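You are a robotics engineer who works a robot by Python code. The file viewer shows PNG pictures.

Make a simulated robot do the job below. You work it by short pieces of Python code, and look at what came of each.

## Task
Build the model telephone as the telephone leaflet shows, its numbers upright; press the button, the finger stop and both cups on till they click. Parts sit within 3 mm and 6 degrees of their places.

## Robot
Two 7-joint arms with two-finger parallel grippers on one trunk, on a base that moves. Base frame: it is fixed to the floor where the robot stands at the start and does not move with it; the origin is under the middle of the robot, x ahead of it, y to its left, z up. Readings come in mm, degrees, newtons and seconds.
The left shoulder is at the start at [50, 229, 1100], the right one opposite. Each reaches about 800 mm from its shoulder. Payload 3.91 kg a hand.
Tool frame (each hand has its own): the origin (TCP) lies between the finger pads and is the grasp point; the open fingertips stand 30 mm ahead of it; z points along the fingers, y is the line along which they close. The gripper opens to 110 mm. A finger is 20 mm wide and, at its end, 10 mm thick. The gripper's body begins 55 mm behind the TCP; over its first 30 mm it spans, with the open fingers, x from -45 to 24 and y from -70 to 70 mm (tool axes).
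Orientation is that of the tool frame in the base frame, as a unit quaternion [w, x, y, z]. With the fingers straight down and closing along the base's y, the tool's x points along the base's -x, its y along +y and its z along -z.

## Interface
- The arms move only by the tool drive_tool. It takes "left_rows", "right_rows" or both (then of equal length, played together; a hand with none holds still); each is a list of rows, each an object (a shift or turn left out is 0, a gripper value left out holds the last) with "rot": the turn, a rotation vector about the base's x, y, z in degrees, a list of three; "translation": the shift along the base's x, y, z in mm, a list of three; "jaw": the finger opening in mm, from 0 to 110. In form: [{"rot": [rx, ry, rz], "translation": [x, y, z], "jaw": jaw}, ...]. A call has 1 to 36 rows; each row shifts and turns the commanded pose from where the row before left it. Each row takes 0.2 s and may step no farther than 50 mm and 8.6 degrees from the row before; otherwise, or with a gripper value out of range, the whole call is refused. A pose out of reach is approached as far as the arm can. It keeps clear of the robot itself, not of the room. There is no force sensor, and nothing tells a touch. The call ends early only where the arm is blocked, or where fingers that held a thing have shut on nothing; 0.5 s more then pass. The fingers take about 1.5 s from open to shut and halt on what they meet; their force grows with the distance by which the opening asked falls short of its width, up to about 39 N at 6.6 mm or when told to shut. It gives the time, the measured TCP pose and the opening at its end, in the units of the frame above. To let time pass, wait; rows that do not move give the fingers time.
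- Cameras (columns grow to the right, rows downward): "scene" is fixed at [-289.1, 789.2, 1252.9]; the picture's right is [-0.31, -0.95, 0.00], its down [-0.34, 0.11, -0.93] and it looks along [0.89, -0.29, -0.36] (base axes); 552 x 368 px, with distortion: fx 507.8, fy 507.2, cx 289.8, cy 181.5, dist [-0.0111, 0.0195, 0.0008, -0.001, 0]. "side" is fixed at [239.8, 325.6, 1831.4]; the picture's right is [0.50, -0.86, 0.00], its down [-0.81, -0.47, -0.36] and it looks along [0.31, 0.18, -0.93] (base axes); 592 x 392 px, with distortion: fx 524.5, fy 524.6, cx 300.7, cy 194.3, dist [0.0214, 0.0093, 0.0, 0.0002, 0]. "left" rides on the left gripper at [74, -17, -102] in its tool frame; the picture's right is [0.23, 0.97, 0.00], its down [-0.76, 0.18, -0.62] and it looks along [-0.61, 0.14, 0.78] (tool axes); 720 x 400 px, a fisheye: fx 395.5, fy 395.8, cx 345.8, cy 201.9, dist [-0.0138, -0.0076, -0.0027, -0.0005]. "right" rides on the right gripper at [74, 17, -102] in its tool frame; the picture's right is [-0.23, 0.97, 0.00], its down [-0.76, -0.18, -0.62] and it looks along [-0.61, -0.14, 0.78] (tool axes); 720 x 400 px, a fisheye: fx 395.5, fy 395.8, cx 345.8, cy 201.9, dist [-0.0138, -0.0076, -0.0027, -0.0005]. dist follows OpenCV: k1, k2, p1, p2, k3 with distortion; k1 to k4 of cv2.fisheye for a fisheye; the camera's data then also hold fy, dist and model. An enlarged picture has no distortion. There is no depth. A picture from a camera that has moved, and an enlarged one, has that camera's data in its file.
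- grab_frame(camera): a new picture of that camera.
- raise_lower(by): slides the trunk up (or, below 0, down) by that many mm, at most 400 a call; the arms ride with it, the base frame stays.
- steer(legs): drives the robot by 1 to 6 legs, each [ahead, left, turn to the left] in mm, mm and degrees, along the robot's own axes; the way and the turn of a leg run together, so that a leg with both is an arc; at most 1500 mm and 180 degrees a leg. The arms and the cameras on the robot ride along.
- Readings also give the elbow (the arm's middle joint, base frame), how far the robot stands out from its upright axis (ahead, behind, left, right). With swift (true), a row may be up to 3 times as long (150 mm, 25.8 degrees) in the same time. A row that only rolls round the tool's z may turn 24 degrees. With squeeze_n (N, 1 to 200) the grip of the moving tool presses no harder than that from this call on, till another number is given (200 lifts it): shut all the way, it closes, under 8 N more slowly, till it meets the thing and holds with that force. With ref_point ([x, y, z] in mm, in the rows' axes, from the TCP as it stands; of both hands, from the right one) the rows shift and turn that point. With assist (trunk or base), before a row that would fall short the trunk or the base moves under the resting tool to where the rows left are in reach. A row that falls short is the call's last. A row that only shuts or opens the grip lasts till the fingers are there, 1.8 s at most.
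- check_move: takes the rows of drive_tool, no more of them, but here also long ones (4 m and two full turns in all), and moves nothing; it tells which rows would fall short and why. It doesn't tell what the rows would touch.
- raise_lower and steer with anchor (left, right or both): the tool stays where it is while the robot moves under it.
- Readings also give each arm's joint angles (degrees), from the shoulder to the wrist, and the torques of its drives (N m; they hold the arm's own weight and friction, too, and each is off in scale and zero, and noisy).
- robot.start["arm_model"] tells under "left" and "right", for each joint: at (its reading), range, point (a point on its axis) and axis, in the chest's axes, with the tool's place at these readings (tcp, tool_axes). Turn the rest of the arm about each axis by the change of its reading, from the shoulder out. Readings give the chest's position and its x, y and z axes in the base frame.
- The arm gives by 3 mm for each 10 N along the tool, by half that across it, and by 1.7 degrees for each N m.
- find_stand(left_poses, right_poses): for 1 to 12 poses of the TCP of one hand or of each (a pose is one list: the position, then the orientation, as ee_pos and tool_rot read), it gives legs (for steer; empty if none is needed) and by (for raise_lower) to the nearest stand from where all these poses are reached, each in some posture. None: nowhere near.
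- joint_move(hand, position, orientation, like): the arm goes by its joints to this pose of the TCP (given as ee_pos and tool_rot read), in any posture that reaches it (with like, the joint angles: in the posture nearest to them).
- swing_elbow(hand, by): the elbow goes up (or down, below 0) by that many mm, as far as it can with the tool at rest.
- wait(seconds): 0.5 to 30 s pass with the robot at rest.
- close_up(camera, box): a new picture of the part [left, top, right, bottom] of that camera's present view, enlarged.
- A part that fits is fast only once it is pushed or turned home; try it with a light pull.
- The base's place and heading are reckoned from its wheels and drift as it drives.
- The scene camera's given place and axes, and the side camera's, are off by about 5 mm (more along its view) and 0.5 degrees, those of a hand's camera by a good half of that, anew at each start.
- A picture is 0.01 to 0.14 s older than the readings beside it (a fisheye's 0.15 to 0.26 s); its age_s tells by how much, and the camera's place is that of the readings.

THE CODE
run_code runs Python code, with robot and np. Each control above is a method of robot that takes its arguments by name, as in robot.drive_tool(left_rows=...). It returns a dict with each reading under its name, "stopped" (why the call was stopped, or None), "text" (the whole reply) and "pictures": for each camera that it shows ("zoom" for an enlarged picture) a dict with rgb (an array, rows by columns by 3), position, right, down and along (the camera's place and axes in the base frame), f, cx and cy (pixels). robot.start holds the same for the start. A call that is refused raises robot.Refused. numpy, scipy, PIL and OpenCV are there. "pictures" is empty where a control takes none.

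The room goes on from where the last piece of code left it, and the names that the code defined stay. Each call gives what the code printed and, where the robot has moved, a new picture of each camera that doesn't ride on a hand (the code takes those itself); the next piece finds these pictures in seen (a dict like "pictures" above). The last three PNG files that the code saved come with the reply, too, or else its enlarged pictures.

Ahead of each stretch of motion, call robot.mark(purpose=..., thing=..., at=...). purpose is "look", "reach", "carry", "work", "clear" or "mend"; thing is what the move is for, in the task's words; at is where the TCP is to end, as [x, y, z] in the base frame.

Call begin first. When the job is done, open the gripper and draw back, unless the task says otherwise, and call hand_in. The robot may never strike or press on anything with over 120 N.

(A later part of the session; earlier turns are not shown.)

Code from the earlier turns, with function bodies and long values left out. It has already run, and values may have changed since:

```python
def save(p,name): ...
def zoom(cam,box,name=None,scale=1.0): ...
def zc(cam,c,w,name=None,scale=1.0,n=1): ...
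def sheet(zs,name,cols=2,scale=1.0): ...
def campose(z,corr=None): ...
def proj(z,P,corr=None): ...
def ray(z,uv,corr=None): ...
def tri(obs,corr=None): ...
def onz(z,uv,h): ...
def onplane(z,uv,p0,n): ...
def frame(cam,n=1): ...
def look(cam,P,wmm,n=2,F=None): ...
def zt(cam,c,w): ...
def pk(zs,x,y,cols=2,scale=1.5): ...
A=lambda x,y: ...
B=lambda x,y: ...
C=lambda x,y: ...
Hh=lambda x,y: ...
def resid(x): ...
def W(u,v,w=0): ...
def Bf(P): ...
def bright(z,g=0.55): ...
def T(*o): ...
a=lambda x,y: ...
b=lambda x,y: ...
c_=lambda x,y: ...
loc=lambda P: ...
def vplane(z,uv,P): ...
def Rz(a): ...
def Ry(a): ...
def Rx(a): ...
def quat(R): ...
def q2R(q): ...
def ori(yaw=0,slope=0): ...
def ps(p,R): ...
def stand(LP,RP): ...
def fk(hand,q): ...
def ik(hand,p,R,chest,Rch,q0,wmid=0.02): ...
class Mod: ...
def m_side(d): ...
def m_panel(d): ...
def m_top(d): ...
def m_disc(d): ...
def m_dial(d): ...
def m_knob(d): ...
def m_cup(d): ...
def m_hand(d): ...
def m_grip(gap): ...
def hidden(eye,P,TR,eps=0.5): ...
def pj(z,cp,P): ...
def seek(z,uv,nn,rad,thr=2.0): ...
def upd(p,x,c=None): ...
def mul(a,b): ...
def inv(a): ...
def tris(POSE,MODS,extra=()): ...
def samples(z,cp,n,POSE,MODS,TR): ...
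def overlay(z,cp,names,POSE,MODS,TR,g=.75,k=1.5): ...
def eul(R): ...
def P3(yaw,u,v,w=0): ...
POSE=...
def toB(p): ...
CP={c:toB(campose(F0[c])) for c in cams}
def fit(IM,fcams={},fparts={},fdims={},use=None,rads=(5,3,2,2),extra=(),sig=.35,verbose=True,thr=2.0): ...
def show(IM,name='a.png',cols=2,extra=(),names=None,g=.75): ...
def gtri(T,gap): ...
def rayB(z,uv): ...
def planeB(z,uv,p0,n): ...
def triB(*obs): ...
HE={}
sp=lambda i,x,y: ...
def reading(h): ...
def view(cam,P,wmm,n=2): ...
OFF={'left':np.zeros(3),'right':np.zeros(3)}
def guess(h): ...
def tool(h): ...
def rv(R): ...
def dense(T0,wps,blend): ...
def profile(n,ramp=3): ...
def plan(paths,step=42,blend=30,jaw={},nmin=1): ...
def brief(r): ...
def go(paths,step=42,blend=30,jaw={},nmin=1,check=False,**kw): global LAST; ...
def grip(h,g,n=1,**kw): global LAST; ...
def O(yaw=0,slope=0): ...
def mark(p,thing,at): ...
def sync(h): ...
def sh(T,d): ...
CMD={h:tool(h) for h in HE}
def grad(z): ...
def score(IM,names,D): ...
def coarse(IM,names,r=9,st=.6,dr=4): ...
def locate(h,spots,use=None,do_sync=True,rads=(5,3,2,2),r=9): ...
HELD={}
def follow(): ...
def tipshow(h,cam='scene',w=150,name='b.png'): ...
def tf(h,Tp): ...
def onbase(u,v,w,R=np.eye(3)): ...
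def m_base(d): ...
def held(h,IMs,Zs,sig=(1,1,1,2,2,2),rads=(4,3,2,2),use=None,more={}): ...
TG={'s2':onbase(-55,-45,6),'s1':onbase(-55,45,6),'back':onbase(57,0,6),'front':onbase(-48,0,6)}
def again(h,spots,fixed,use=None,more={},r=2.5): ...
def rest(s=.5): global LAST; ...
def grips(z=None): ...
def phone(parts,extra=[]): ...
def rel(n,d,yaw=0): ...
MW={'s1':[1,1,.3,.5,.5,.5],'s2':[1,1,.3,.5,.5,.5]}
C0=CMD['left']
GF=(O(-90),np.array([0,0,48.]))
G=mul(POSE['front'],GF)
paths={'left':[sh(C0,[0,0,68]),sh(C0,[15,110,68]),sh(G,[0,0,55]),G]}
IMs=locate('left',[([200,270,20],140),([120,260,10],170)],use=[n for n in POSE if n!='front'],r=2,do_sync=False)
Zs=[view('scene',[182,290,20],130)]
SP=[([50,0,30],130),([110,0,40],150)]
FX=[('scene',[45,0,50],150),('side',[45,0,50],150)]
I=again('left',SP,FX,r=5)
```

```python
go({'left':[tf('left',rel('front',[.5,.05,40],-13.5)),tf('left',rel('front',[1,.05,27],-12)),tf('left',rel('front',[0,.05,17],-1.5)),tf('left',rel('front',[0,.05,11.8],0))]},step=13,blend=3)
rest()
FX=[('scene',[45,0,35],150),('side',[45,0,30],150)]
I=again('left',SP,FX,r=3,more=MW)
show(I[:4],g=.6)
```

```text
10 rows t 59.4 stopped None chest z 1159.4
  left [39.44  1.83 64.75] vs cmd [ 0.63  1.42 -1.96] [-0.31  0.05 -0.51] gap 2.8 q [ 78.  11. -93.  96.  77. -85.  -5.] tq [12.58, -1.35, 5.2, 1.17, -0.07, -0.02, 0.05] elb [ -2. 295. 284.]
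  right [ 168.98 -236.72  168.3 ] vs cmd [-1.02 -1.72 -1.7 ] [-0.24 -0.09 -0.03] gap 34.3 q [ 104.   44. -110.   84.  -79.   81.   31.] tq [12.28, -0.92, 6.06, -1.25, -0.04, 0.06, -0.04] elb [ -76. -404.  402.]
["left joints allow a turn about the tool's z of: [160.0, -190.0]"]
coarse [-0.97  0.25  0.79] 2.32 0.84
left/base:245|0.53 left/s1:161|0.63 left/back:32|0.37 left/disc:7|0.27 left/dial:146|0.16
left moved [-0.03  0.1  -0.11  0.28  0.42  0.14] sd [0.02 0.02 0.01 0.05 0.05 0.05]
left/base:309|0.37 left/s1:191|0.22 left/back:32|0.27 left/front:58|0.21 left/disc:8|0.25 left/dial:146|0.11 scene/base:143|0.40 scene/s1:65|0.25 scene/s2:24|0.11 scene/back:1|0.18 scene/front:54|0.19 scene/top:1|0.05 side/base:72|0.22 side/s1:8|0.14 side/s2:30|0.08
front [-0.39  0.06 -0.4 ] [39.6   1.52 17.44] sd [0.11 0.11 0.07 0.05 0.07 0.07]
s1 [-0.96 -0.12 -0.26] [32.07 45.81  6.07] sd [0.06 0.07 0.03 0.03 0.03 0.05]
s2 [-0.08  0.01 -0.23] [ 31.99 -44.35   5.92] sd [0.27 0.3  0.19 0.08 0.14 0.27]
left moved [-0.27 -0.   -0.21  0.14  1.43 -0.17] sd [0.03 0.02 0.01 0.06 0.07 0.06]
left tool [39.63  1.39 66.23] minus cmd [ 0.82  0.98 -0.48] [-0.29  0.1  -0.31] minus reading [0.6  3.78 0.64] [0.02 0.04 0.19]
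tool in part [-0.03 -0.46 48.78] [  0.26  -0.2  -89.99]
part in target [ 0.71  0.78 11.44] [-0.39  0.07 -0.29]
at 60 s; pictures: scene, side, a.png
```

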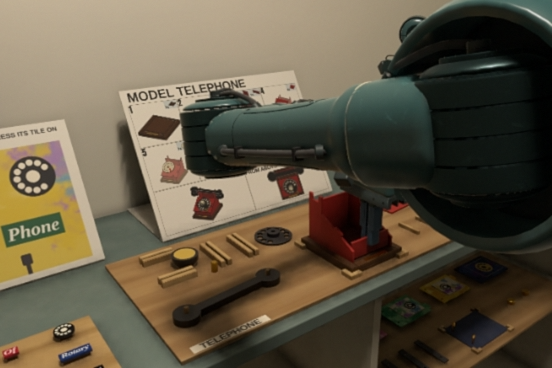

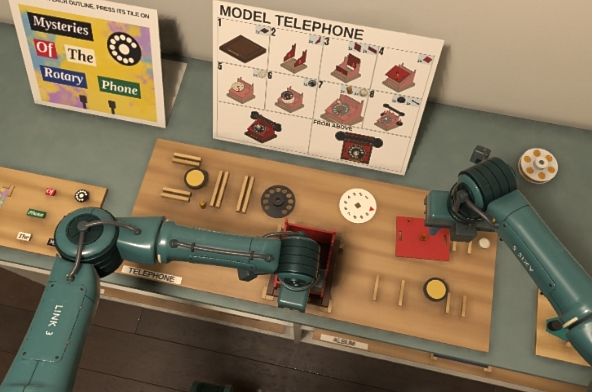

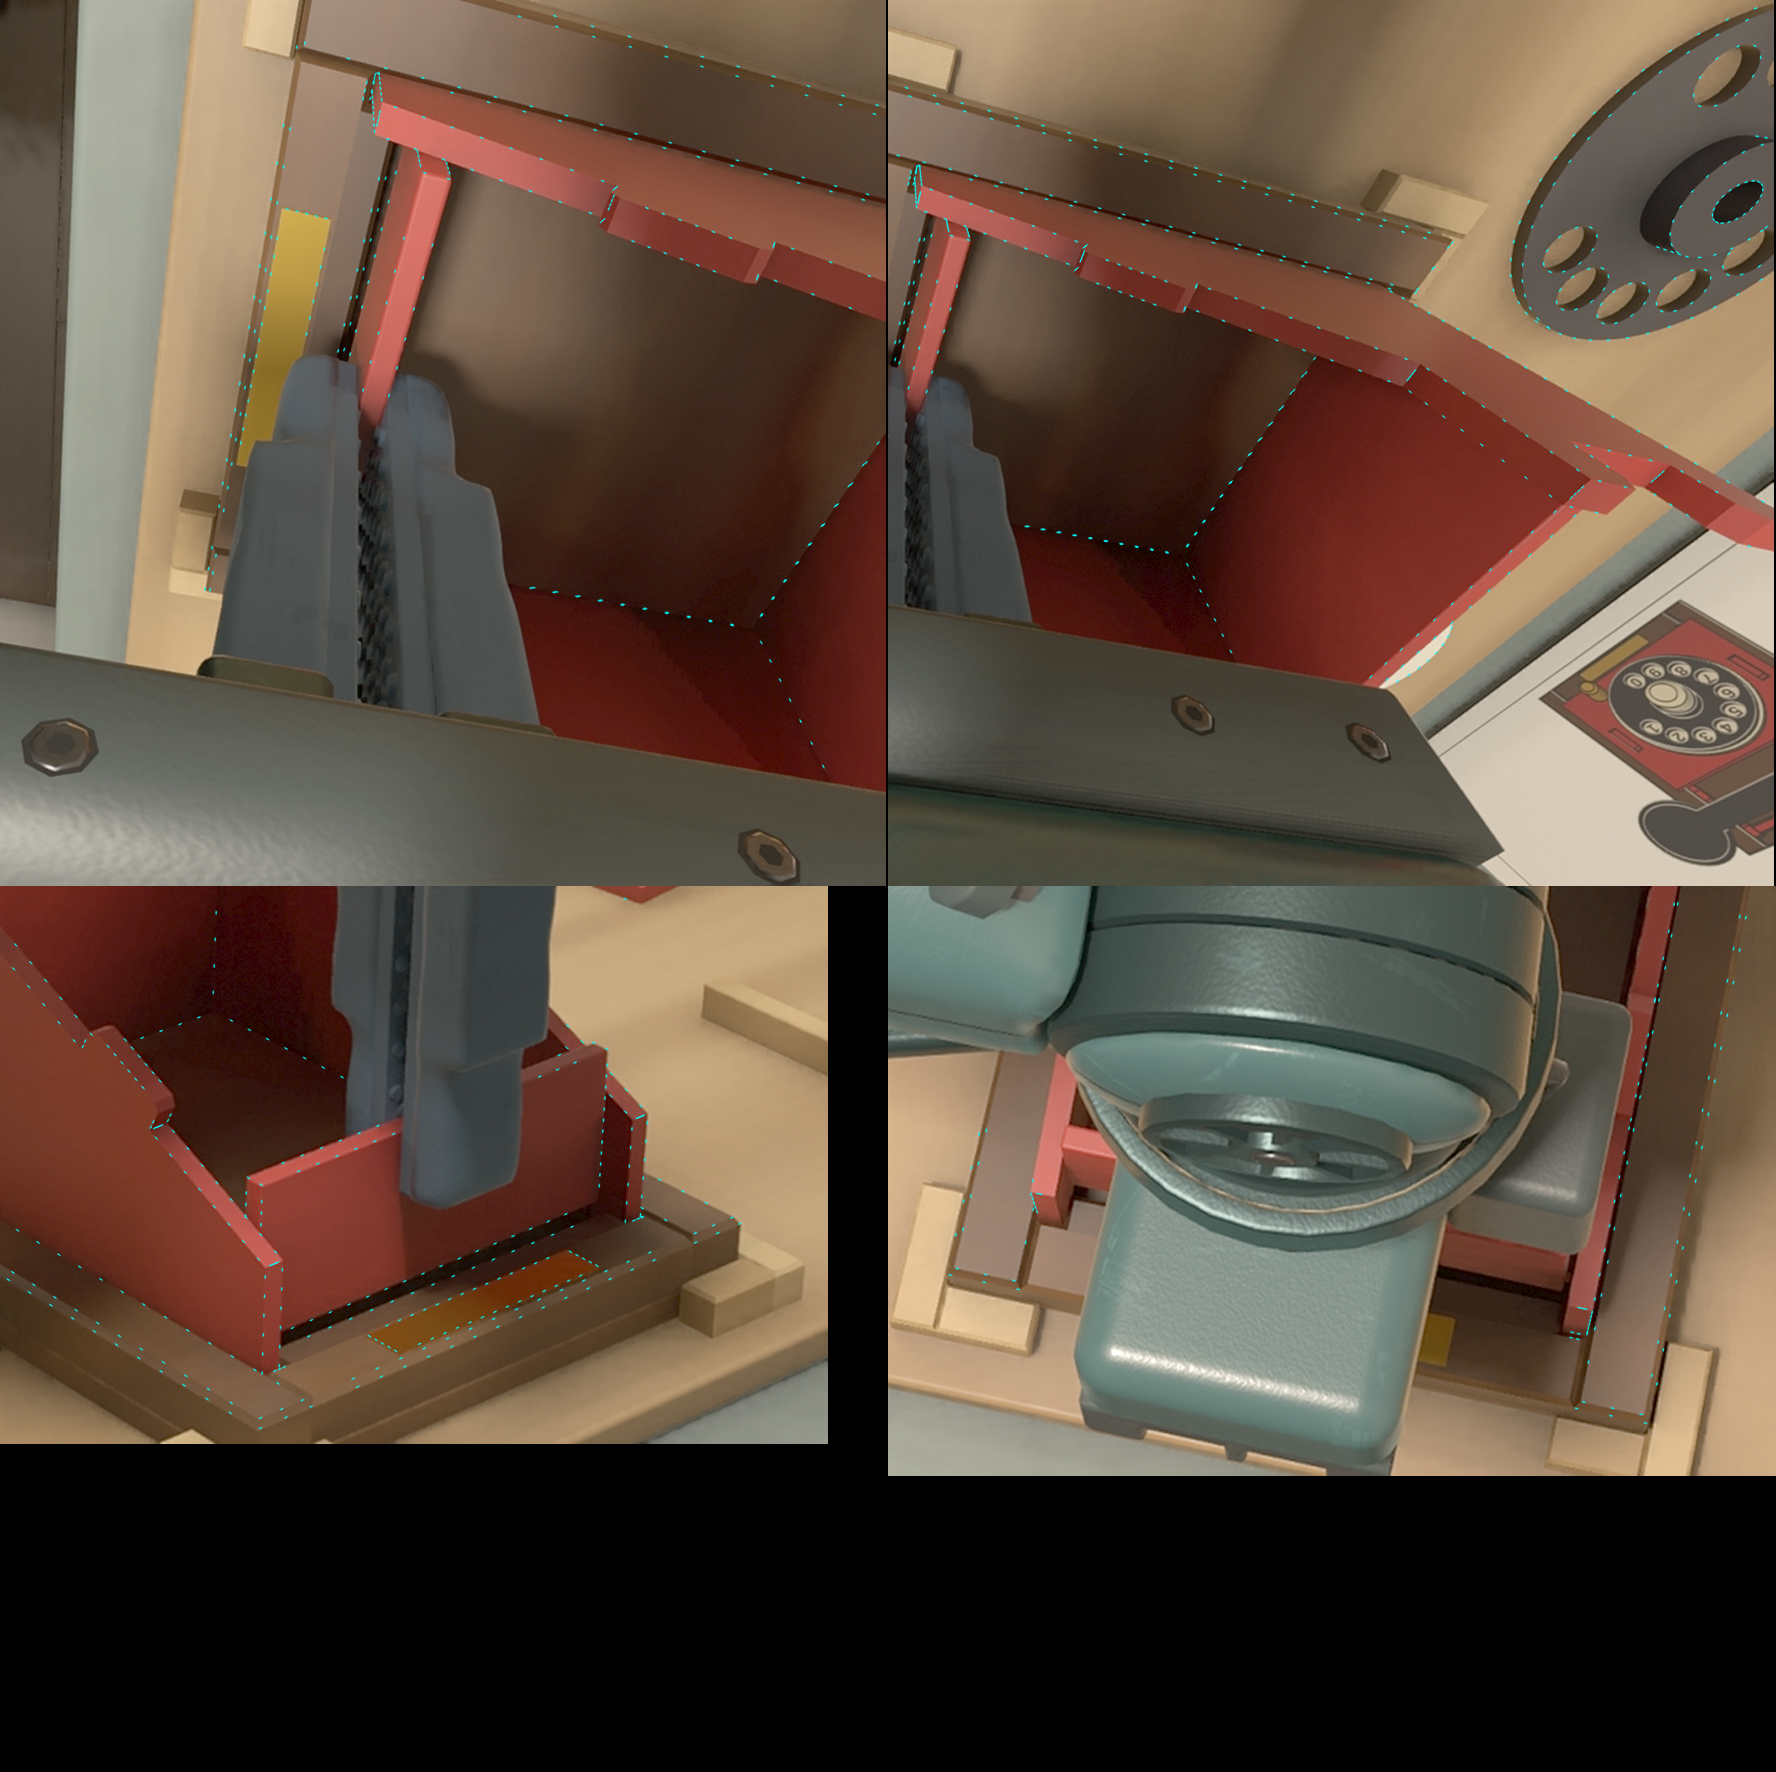

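```python
go({'left':[tf('left',rel('front',[.2,.2,10.7],0)),tf('left',rel('front',[.2,.2,-.2],0))]},step=4,blend=.6)
rest()
I=again('left',SP,FX,r=3,more=MW)
show([I[0],I[2]],g=.6)
```

```text
6 rows t 61.3 stopped None chest z 1159.4
  left [39.05 -0.   55.53] vs cmd [-0.01 -0.48  0.94] [ 0.05 -0.22 -0.16] gap 2.8 q [ 76.  11. -94.  95.  76. -84.  -4.] tq [11.58, -0.14, 4.73, 1.14, -0.06, 0.03, 0.0] elb [ -3. 291. 279.]
  right [ 168.98 -236.72  168.4 ] vs cmd [-1.02 -1.72 -1.6 ] [-0.24 -0.09 -0.03] gap 34.3 q [ 104.   44. -110.   84.  -79.   81.   31.] tq [12.32, -1.0, 6.0, -1.38, 0.0, 0.03, -0.04] elb [ -77. -403.  399.]
["left joints allow a turn about the tool's z of: [170.0, -190.0]"]
coarse [ 0.34 -0.11 -1.04] 2.18 0.85
left/base:320|0.27 left/s1:97|0.82 left/back:19|0.52 left/dial:165|0.12
left moved [-0.05 -0.28  0.14 -0.75 -0.05 -0.82] sd [0.03 0.02 0.01 0.05 0.07 0.05]
left/base:323|0.30 left/s1:165|0.27 left/back:19|0.42 left/front:44|0.21 left/dial:165|0.12 scene/base:139|0.43 scene/s1:65|0.20 scene/s2:27|0.05 scene/back:2|0.47 scene/front:27|0.33 side/base:69|0.31 side/s1:12|0.27 side/s2:6|0.06
front [-0.05  0.09  0.07] [38.74  0.92  6.06] sd [0.14 0.13 0.1  0.05 0.1  0.09]
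s1 [-0.03 -0.1  -0.3 ] [32.06 46.03  5.98] sd [0.08 0.06 0.03 0.04 0.03 0.05]
s2 [-0.09 -0.01 -0.26] [ 32.08 -44.33   5.9 ] sd [0.59 0.42 0.26 0.27 0.22 0.29]
left moved [-0.03 -0.04  0.01 -0.12  0.05 -0.13] sd [0.03 0.02 0.01 0.06 0.07 0.07]
left tool [38.64  0.49 54.88] minus cmd [-0.42  0.01  0.29] [-0.08 -0.32  0.16] minus reading [ 0.1   4.3  -0.12] [-0.13 -0.1   0.32]
tool in part [-0.18 -0.47 48.81] [  0.56  -0.55 -90.01]
part in target [-0.16  0.17  0.06] [-0.05  0.09  0.18]
at 62 s; pictures: scene, side, a.png
```

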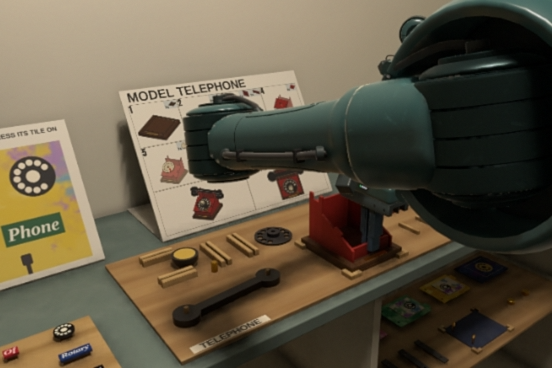

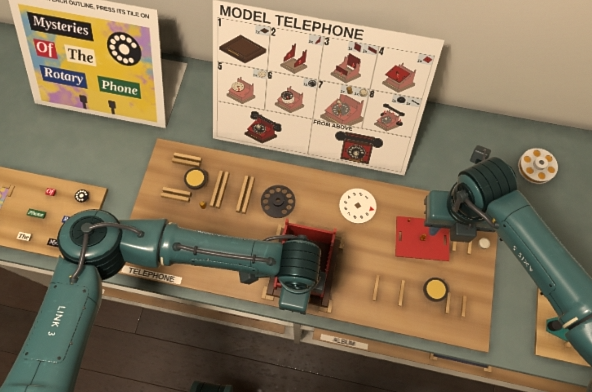

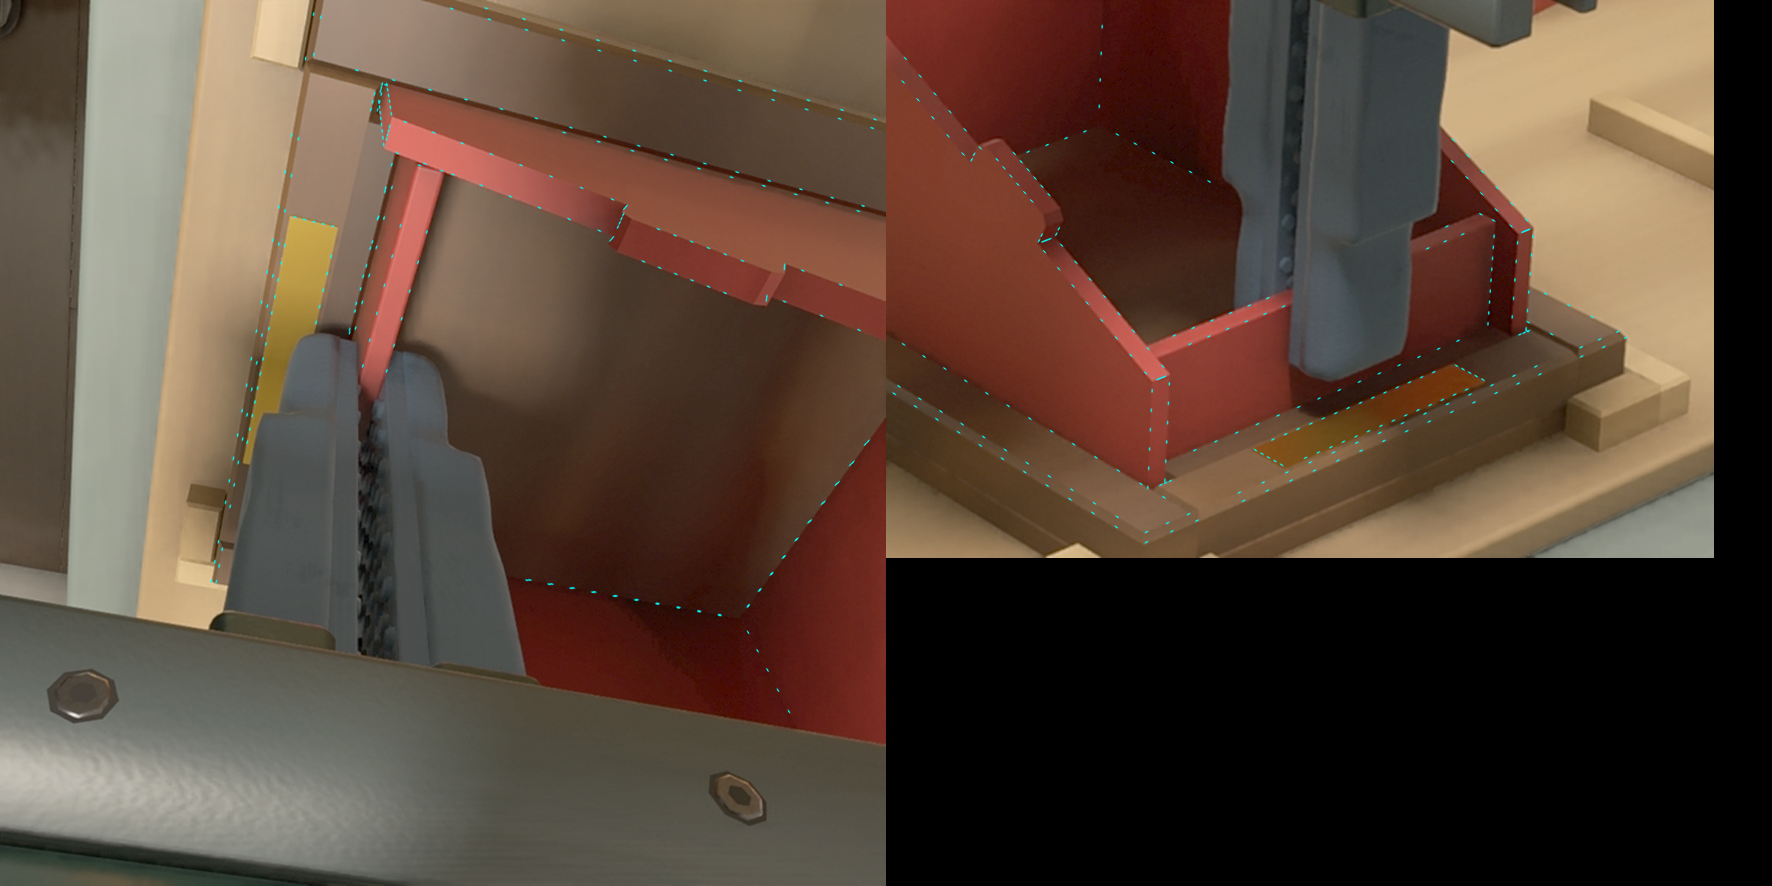

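```python
guess('right')
IMs=locate('right',[([195,-221,4],170),([120,-250,15],200)],r=12)
GT=(O(0),np.array([0,0,37.7]))
G=mul(POSE['top'],GT)
show(IMs)
C0=CMD['left']
paths={'left':[sh(C0,[-8,0,72]),(O(-80),[45,120,165]),(O(-58),[150,200,190])],'right':[sh(G,[0,0,55]),sh(G,[0,0,22])]}
go(paths,step=40,blend=[(30,50),60],check=True)
```

```text
coarse [-1.59 -3.68 -2.  ] 3.31 0.42
right/top:217|0.11 right/cupR:124|0.09
right moved [-0.03  0.04  0.2   0.1   0.39 -0.77] sd [0.09 0.09 0.02 0.44 0.46 0.2 ]
right tool [ 170.45 -233.03  169.58] minus cmd [ 0.45  1.97 -0.42] [-0.27 -0.05  0.17] minus reading [1.8  5.1  0.99] [-0.03  0.04  0.2 ]
11 rows every row is in reach
at 62 s; pictures: scene, side, a.png
```

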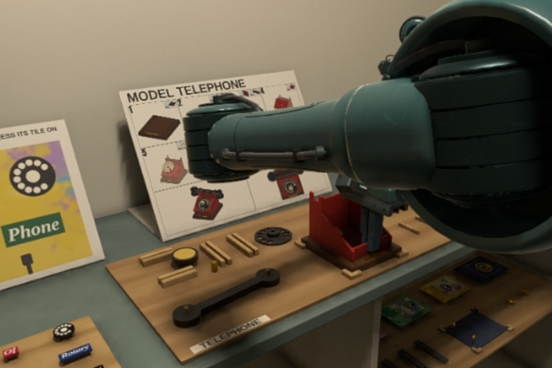

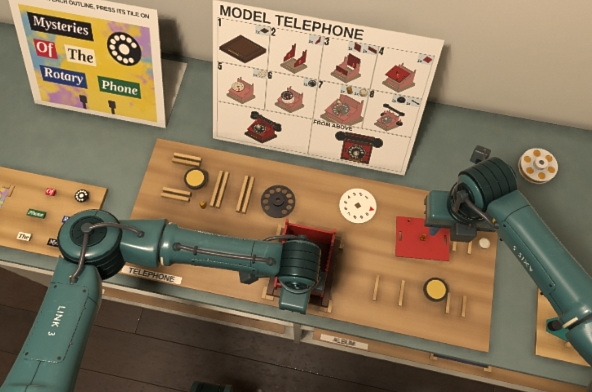

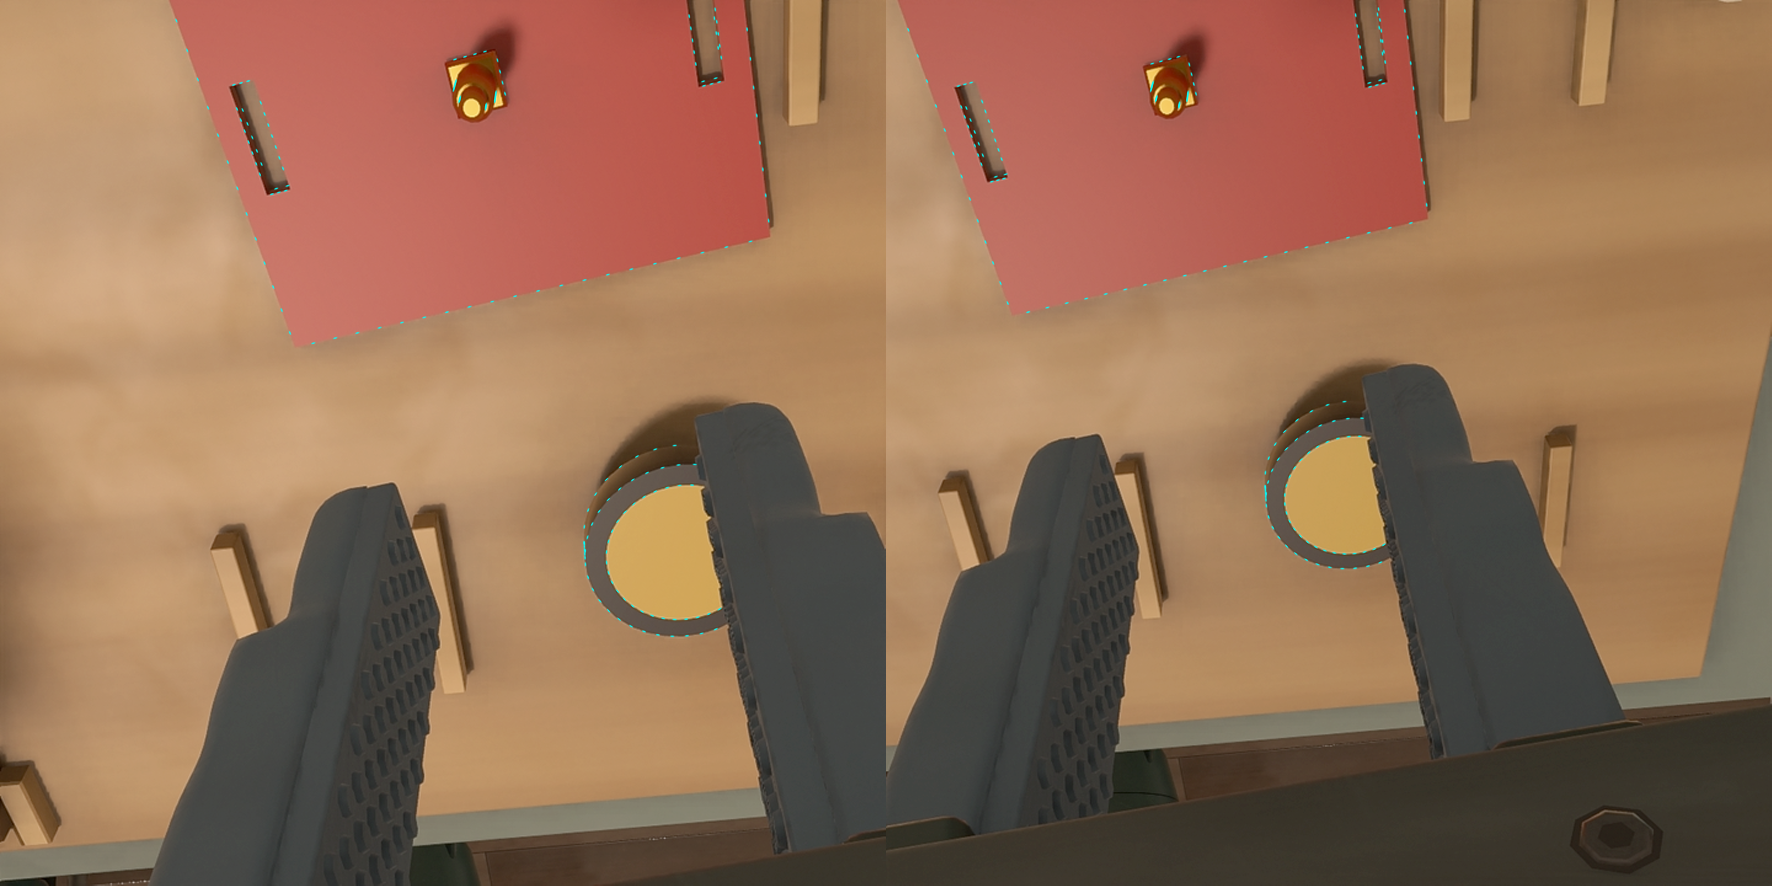

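```python
mark('clear','front panel',C0[1]+[0,0,70])
grip('left',20); HELD.pop('left')
mark('reach','top plate',G[1])
paths['right']=[sh(G,[0,0,55]),sh(G,[0,0,10])]
go(paths,step=38,blend=[(30,30),60],jaw={'left':[(.6,42)],'right':[(0,24)]})
rest(); CP['right']=mul(CMD['right'],HE['right'])
IMs=locate('right',[([195,-195,4],110),([195,-250,4],110)],r=4)
print('to grasp',G[1]-CMD['right'][1])
Zs=phone(['s1','s2','back','front'])
show(IMs+[Zs[0],Zs[2]])
```

```text
t 62.4 left gap 20.1 None pos vs cmd [-0.22 -0.35 -1.4 ]
12 rows t 65.3 stopped None chest z 1161.1
  left [151.31 200.78 190.28] vs cmd [1.31 0.78 0.28] [ 0.07  0.82 -0.27] gap 41.8 q [ 88.  36. -83.  89.  89. -97.  -5.] tq [14.43, 0.46, 5.39, 0.67, -0.06, -0.01, 0.1] elb [-40. 419. 348.]
  right [ 196.02 -219.49   50.38] vs cmd [0.86 1.55 2.68] [ 0.01  0.11 -0.14] gap 24.5 q [  89.   36. -111.   72.  -84.   69.   28.] tq [13.68, 0.26, 5.59, -0.33, -0.05, -0.02, -0.06] elb [ -46. -375.  346.]
["left joints allow a turn about the tool's z of: [160.0, -170.0]", "right joints allow a turn about the tool's z of: [140.0, -200.0]"]
coarse [ 3.96  3.22 -0.41] 0.22 0.12
right/top:22|0.34
right moved [-0.09  0.08  0.69  0.86  0.83  1.29] sd [0.35 0.44 0.16 1.08 0.99 0.78]
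right tool [ 191.84 -224.48   49.49] minus cmd [-3.32 -3.44  1.79] [-0.09  0.08  0.69] minus reading [-2.32 -0.01  0.3 ] [-0.1  -0.03  0.83]
to grasp [  3.32   3.44 -11.79]
scene/base:221|0.34 scene/s1:198|0.23 scene/s2:146|0.15 scene/back:46|0.19 scene/front:86|0.22 side/base:370|0.35 side/s1:155|0.24 side/s2:205|0.34 side/front:71|0.18 side/back:56|0.21
base [ 0.   0.  -0.1] [86.96  0.67  0.  ] sd [0.02 0.02 0.02]
s1 [ 0.01  0.08 -0.33] [32.08 46.06  6.09] sd [0.08 0.05 0.05 0.04 0.04 0.04]
s2 [-0.04  0.11 -0.25] [ 31.92 -44.28   6.09] sd [0.04 0.06 0.03 0.04 0.02 0.04]
back [-0.08  0.12 -0.26] [144.08   0.27   5.83] sd [0.1  0.14 0.11 0.09 0.05 0.08]
front [-0.14 -0.8  -0.15] [39.44  0.82  6.04] sd [0.12 0.13 0.09 0.04 0.05 0.06]
at 66 s; pictures: scene, side, a.png
```

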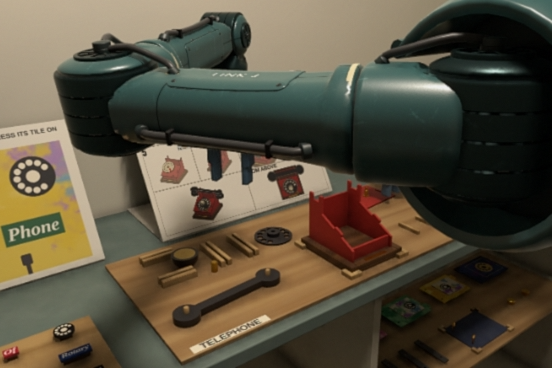

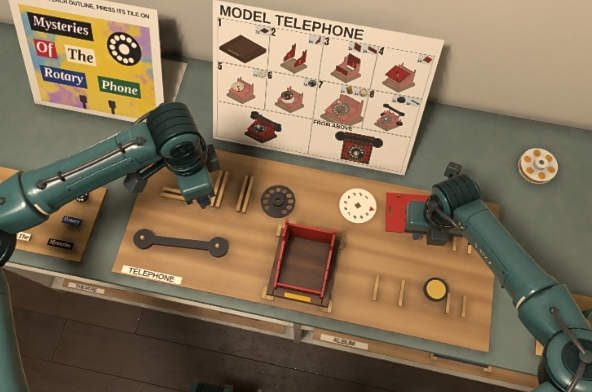

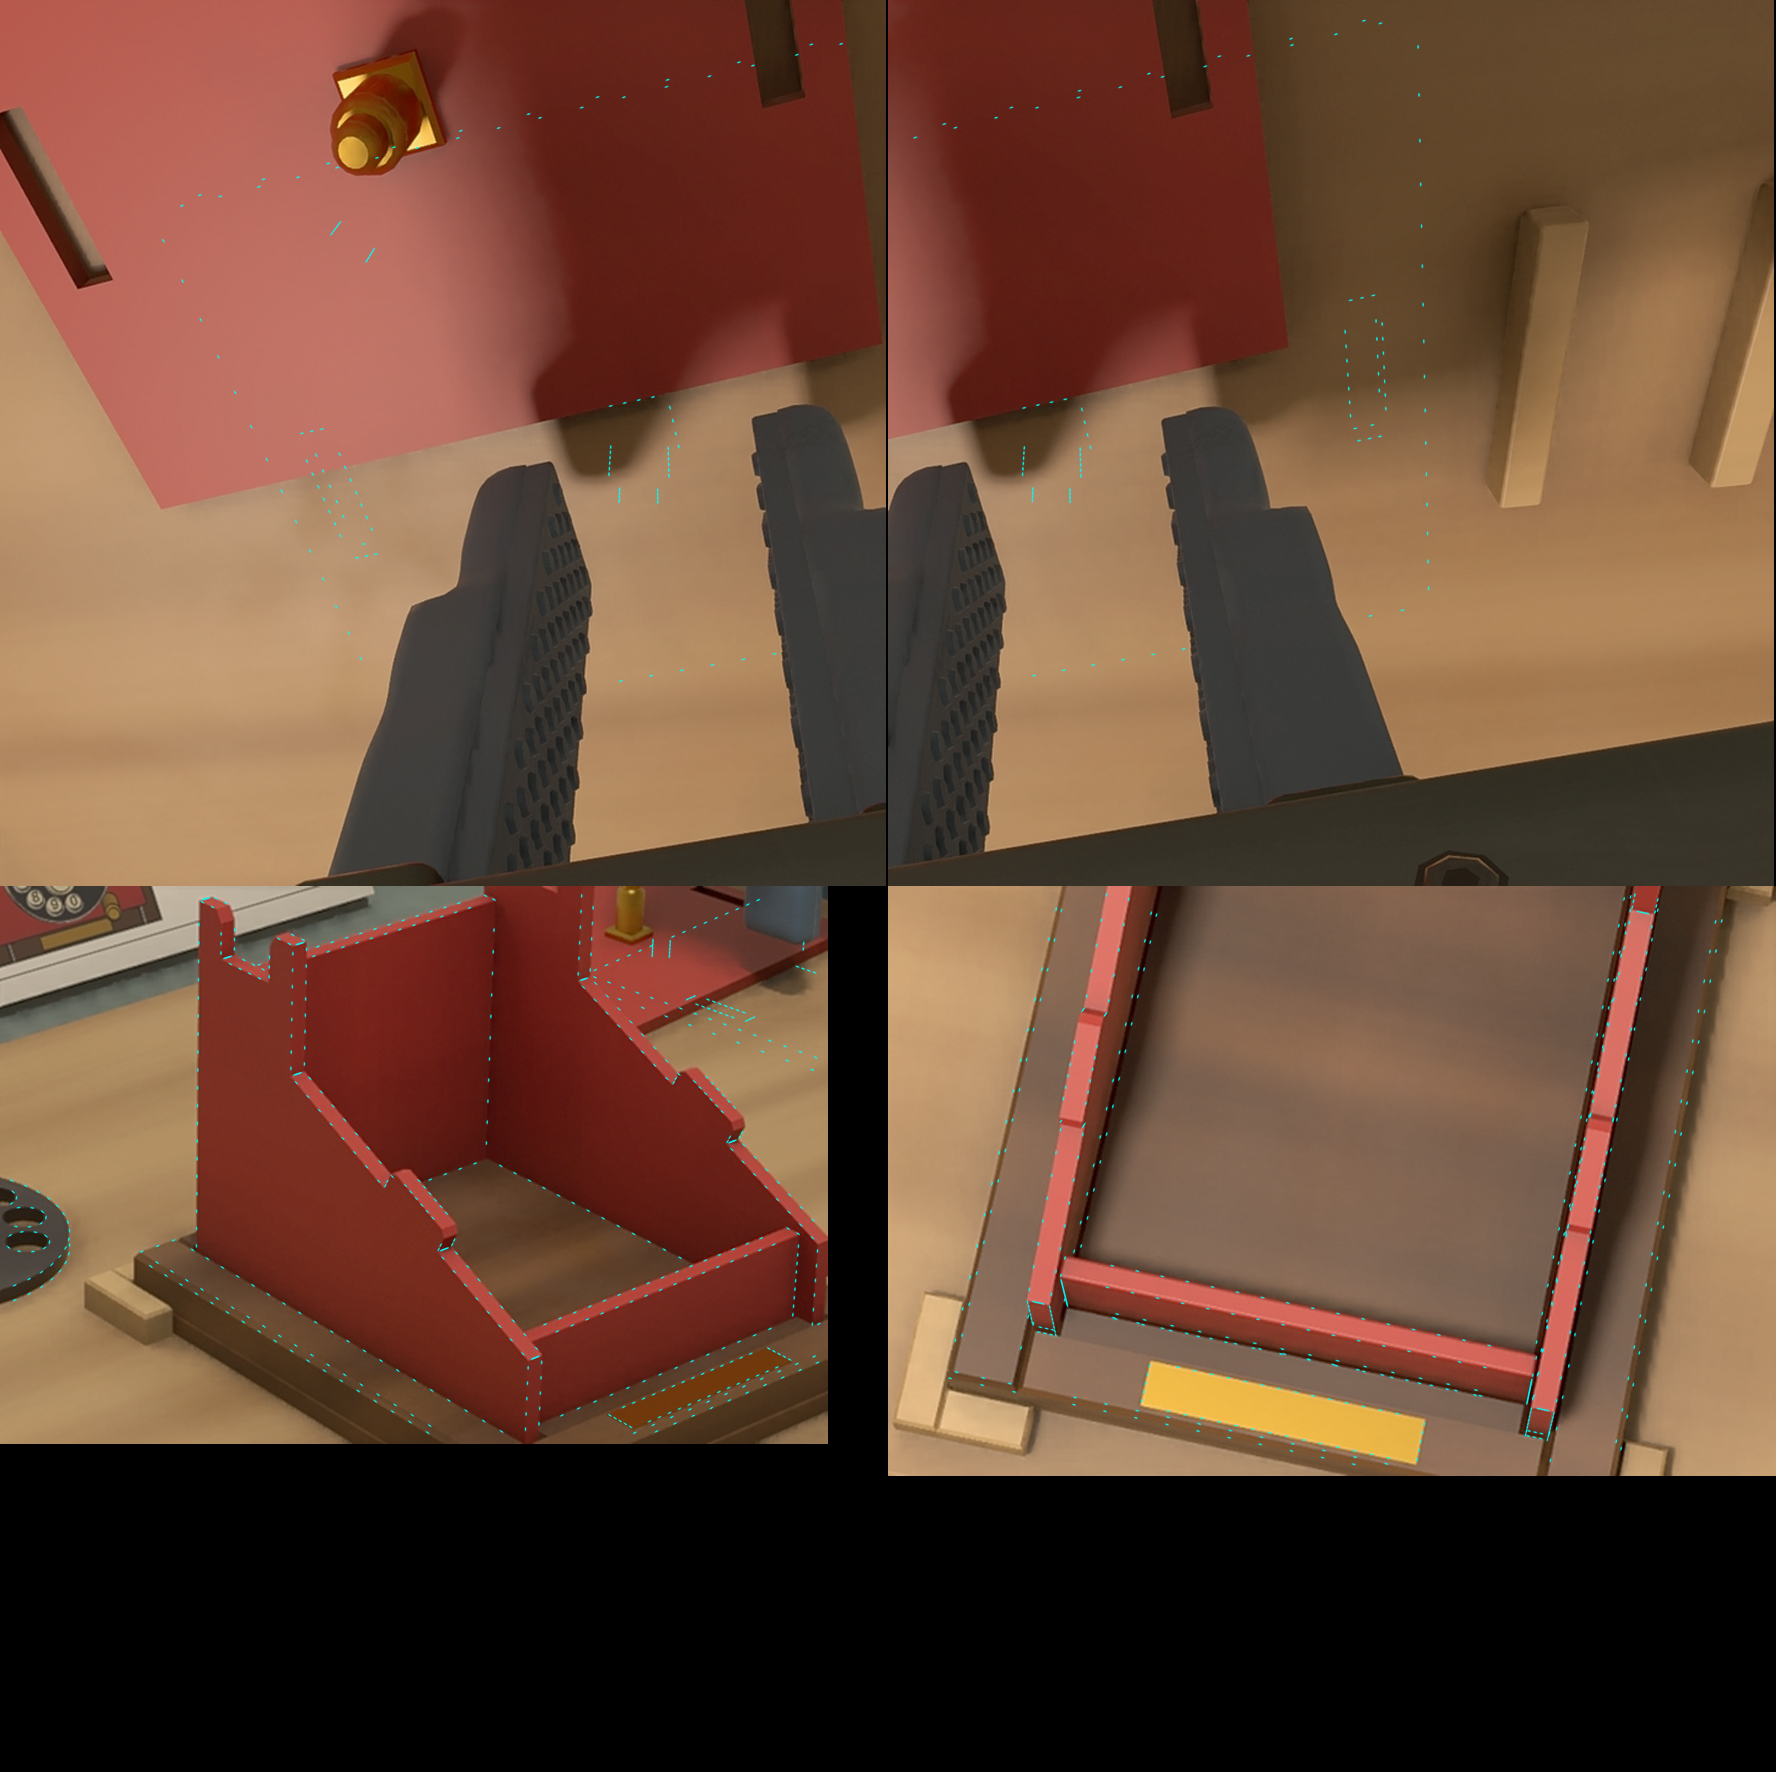

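```python
CMD['right']=sh(G,[0,0,10]); OFF['right']=np.array([1.3,4.5,-.3]); CP['right']=mul(CMD['right'],HE['right'])
p=lambda x,y:planeB(IMs[0],((x+.5)/1.23-.5,(y+.5)/1.23-.5),[0,0,4],[0,0,1])
c1,c2=p(161,509),p(882,344); print(c1,c2,np.linalg.norm(c1-c2))
ey=(c2-c1)/np.linalg.norm(c2-c1); ex=np.cross(ey,[0,0,1]); c=(c1+c2)/2-42*ex
POSE['top']=P3(np.degrees(np.arctan2(ex[1],ex[0])),c[0],c[1]); print(eul(POSE['top'][0]),POSE['top'][1])
Zs=[view('side',[235,-150,4],230),view('scene',[235,-190,10],170)]
fit(IMs+Zs,{},{'top':[0,0,3,3,3,0]},use=['top'],rads=(8,5,3))
fit(IMs+Zs,{'right':(.3,2)},{'top':[0,0,3,3,3,0]},use=['top','disc'],rads=(5,3,2,2))
sync('right')
show(IMs+Zs)
show([view('side',[150,-200,4],420),view('side',[150,220,4],420)],'b.png')
```

```text
[ 195.66 -146.97    4.  ] [ 208.45 -251.25    4.  ] 105.067325533989
[   0.      0.   -173.01] [ 243.74 -194.      0.  ]
right/top:108|1.02 side/top:76|0.58 scene/top:88|0.38
top [   0.      0.   -172.74] [ 243.38 -193.51    0.  ] sd [0.04 0.02 0.02]
right/top:133|0.15 side/top:76|0.12 side/disc:116|0.13 scene/top:89|0.19
top [   0.      0.   -172.87] [ 243.14 -193.07    0.  ] sd [0.07 0.04 0.04]
right moved [ 0.08  0.01  0.04 -0.1   0.43  1.08] sd [0.1  0.12 0.08 0.32 0.28 0.18]
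right tool [ 195.03 -220.52   48.8 ] minus cmd [-0.12  0.52  1.1 ] [0.08 0.01 0.04] minus reading [ 0.88  3.94 -0.39] [ 0.07 -0.1   0.18]
at 66 s; pictures: a.png, b.png
```

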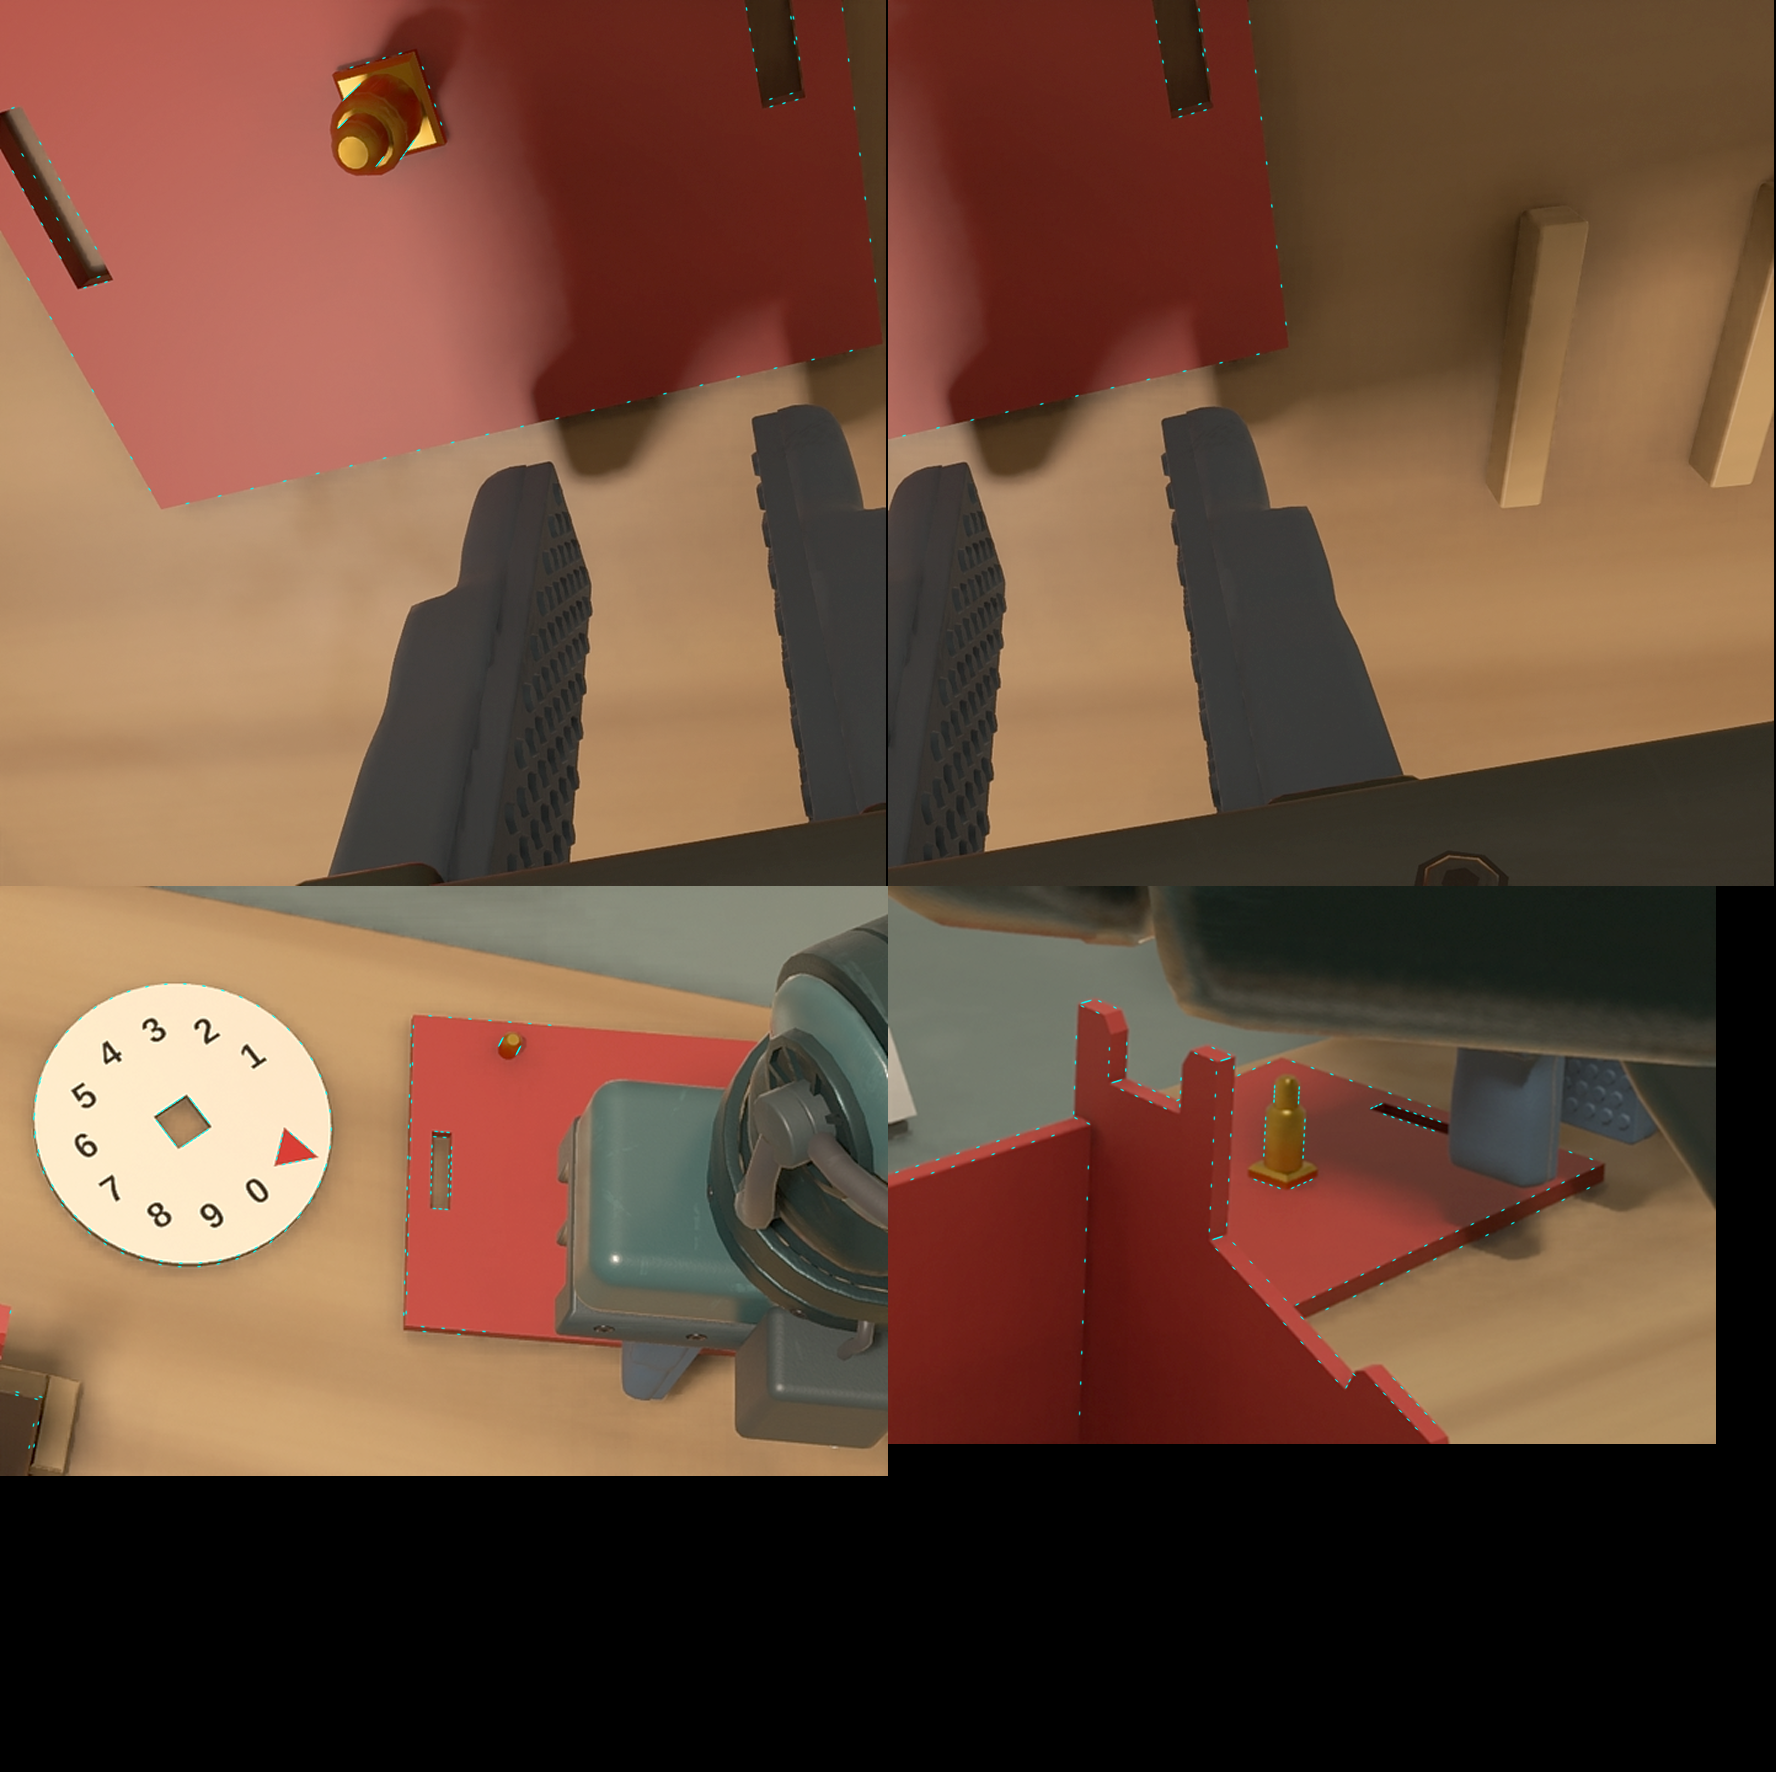

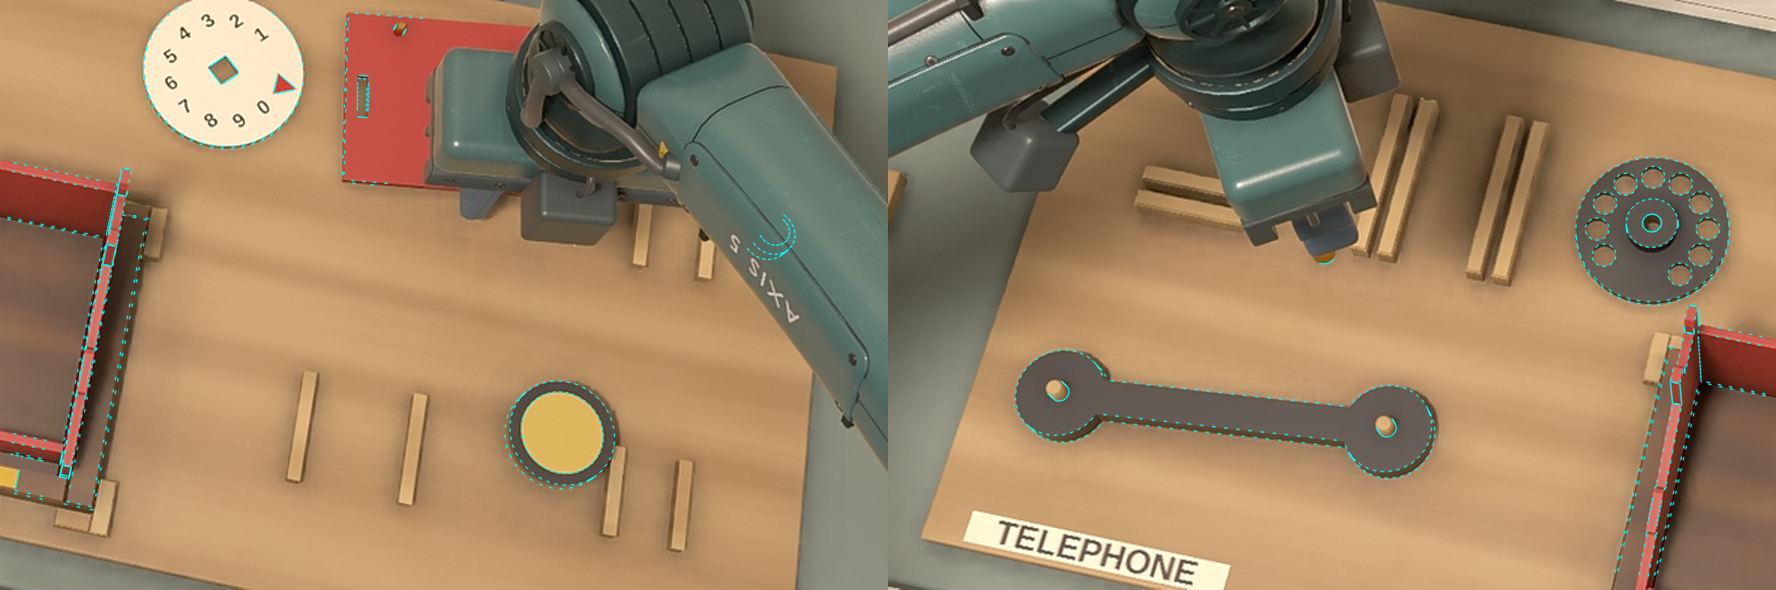

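```python
G=mul(POSE['top'],GT)
mark('reach','top plate',G[1])
paths={'right':[mul(POSE['top'],sh(GT,[24,0,9])),sh(G,[0,0,3])]}
go(paths,step=20,blend=12,check=True)
go(paths,step=20,blend=12)
rest(); CP['right']=mul(CMD['right'],HE['right'])
SPt=[([243,-170,4],110),([243,-220,4],110)]
IMs=locate('right',SPt,r=4)
print('to grasp',G[1]-CMD['right'][1])
show(IMs)
```

```text
6 rows every row is in reach
6 rows t 67.2 stopped None chest z 1161.1
  left [151.15 200.62 190.08] vs cmd [1.15 0.62 0.08] [ 0.07  0.82 -0.27] gap 41.8 q [ 88.  36. -83.  89.  89. -97.  -5.] tq [14.0, -0.07, 5.44, 0.28, 0.04, -0.03, 0.05] elb [-40. 419. 348.]
  right [ 242.86 -192.97   39.3 ] vs cmd [-0.29  0.1  -1.4 ] [ 0.15  0.33 -0.23] gap 24.5 q [  85.   24. -109.   53.  -80.   71.   20.] tq [14.94, 0.56, 4.81, -0.68, -0.05, -0.05, -0.06] elb [ -19. -311.  324.]
["right joints allow a turn about the tool's z of: [150.0, -190.0]"]
coarse [ 0.87 -0.23  1.8 ] 2.92 0.67
right/top:208|0.14 right/disc:43|0.12
right moved [ 0.13  0.12 -0.03  0.18 -0.19 -0.07] sd [0.04 0.08 0.02 0.18 0.12 0.13]
right tool [ 242.24 -192.76   38.99] minus cmd [-0.9   0.31 -1.71] [ 0.13  0.12 -0.03] minus reading [ 0.42  4.31 -0.7 ] [-0.01 -0.1   0.09]
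to grasp [ 0.9  -0.31 -1.29]
at 68 s; pictures: scene, side, a.png
```

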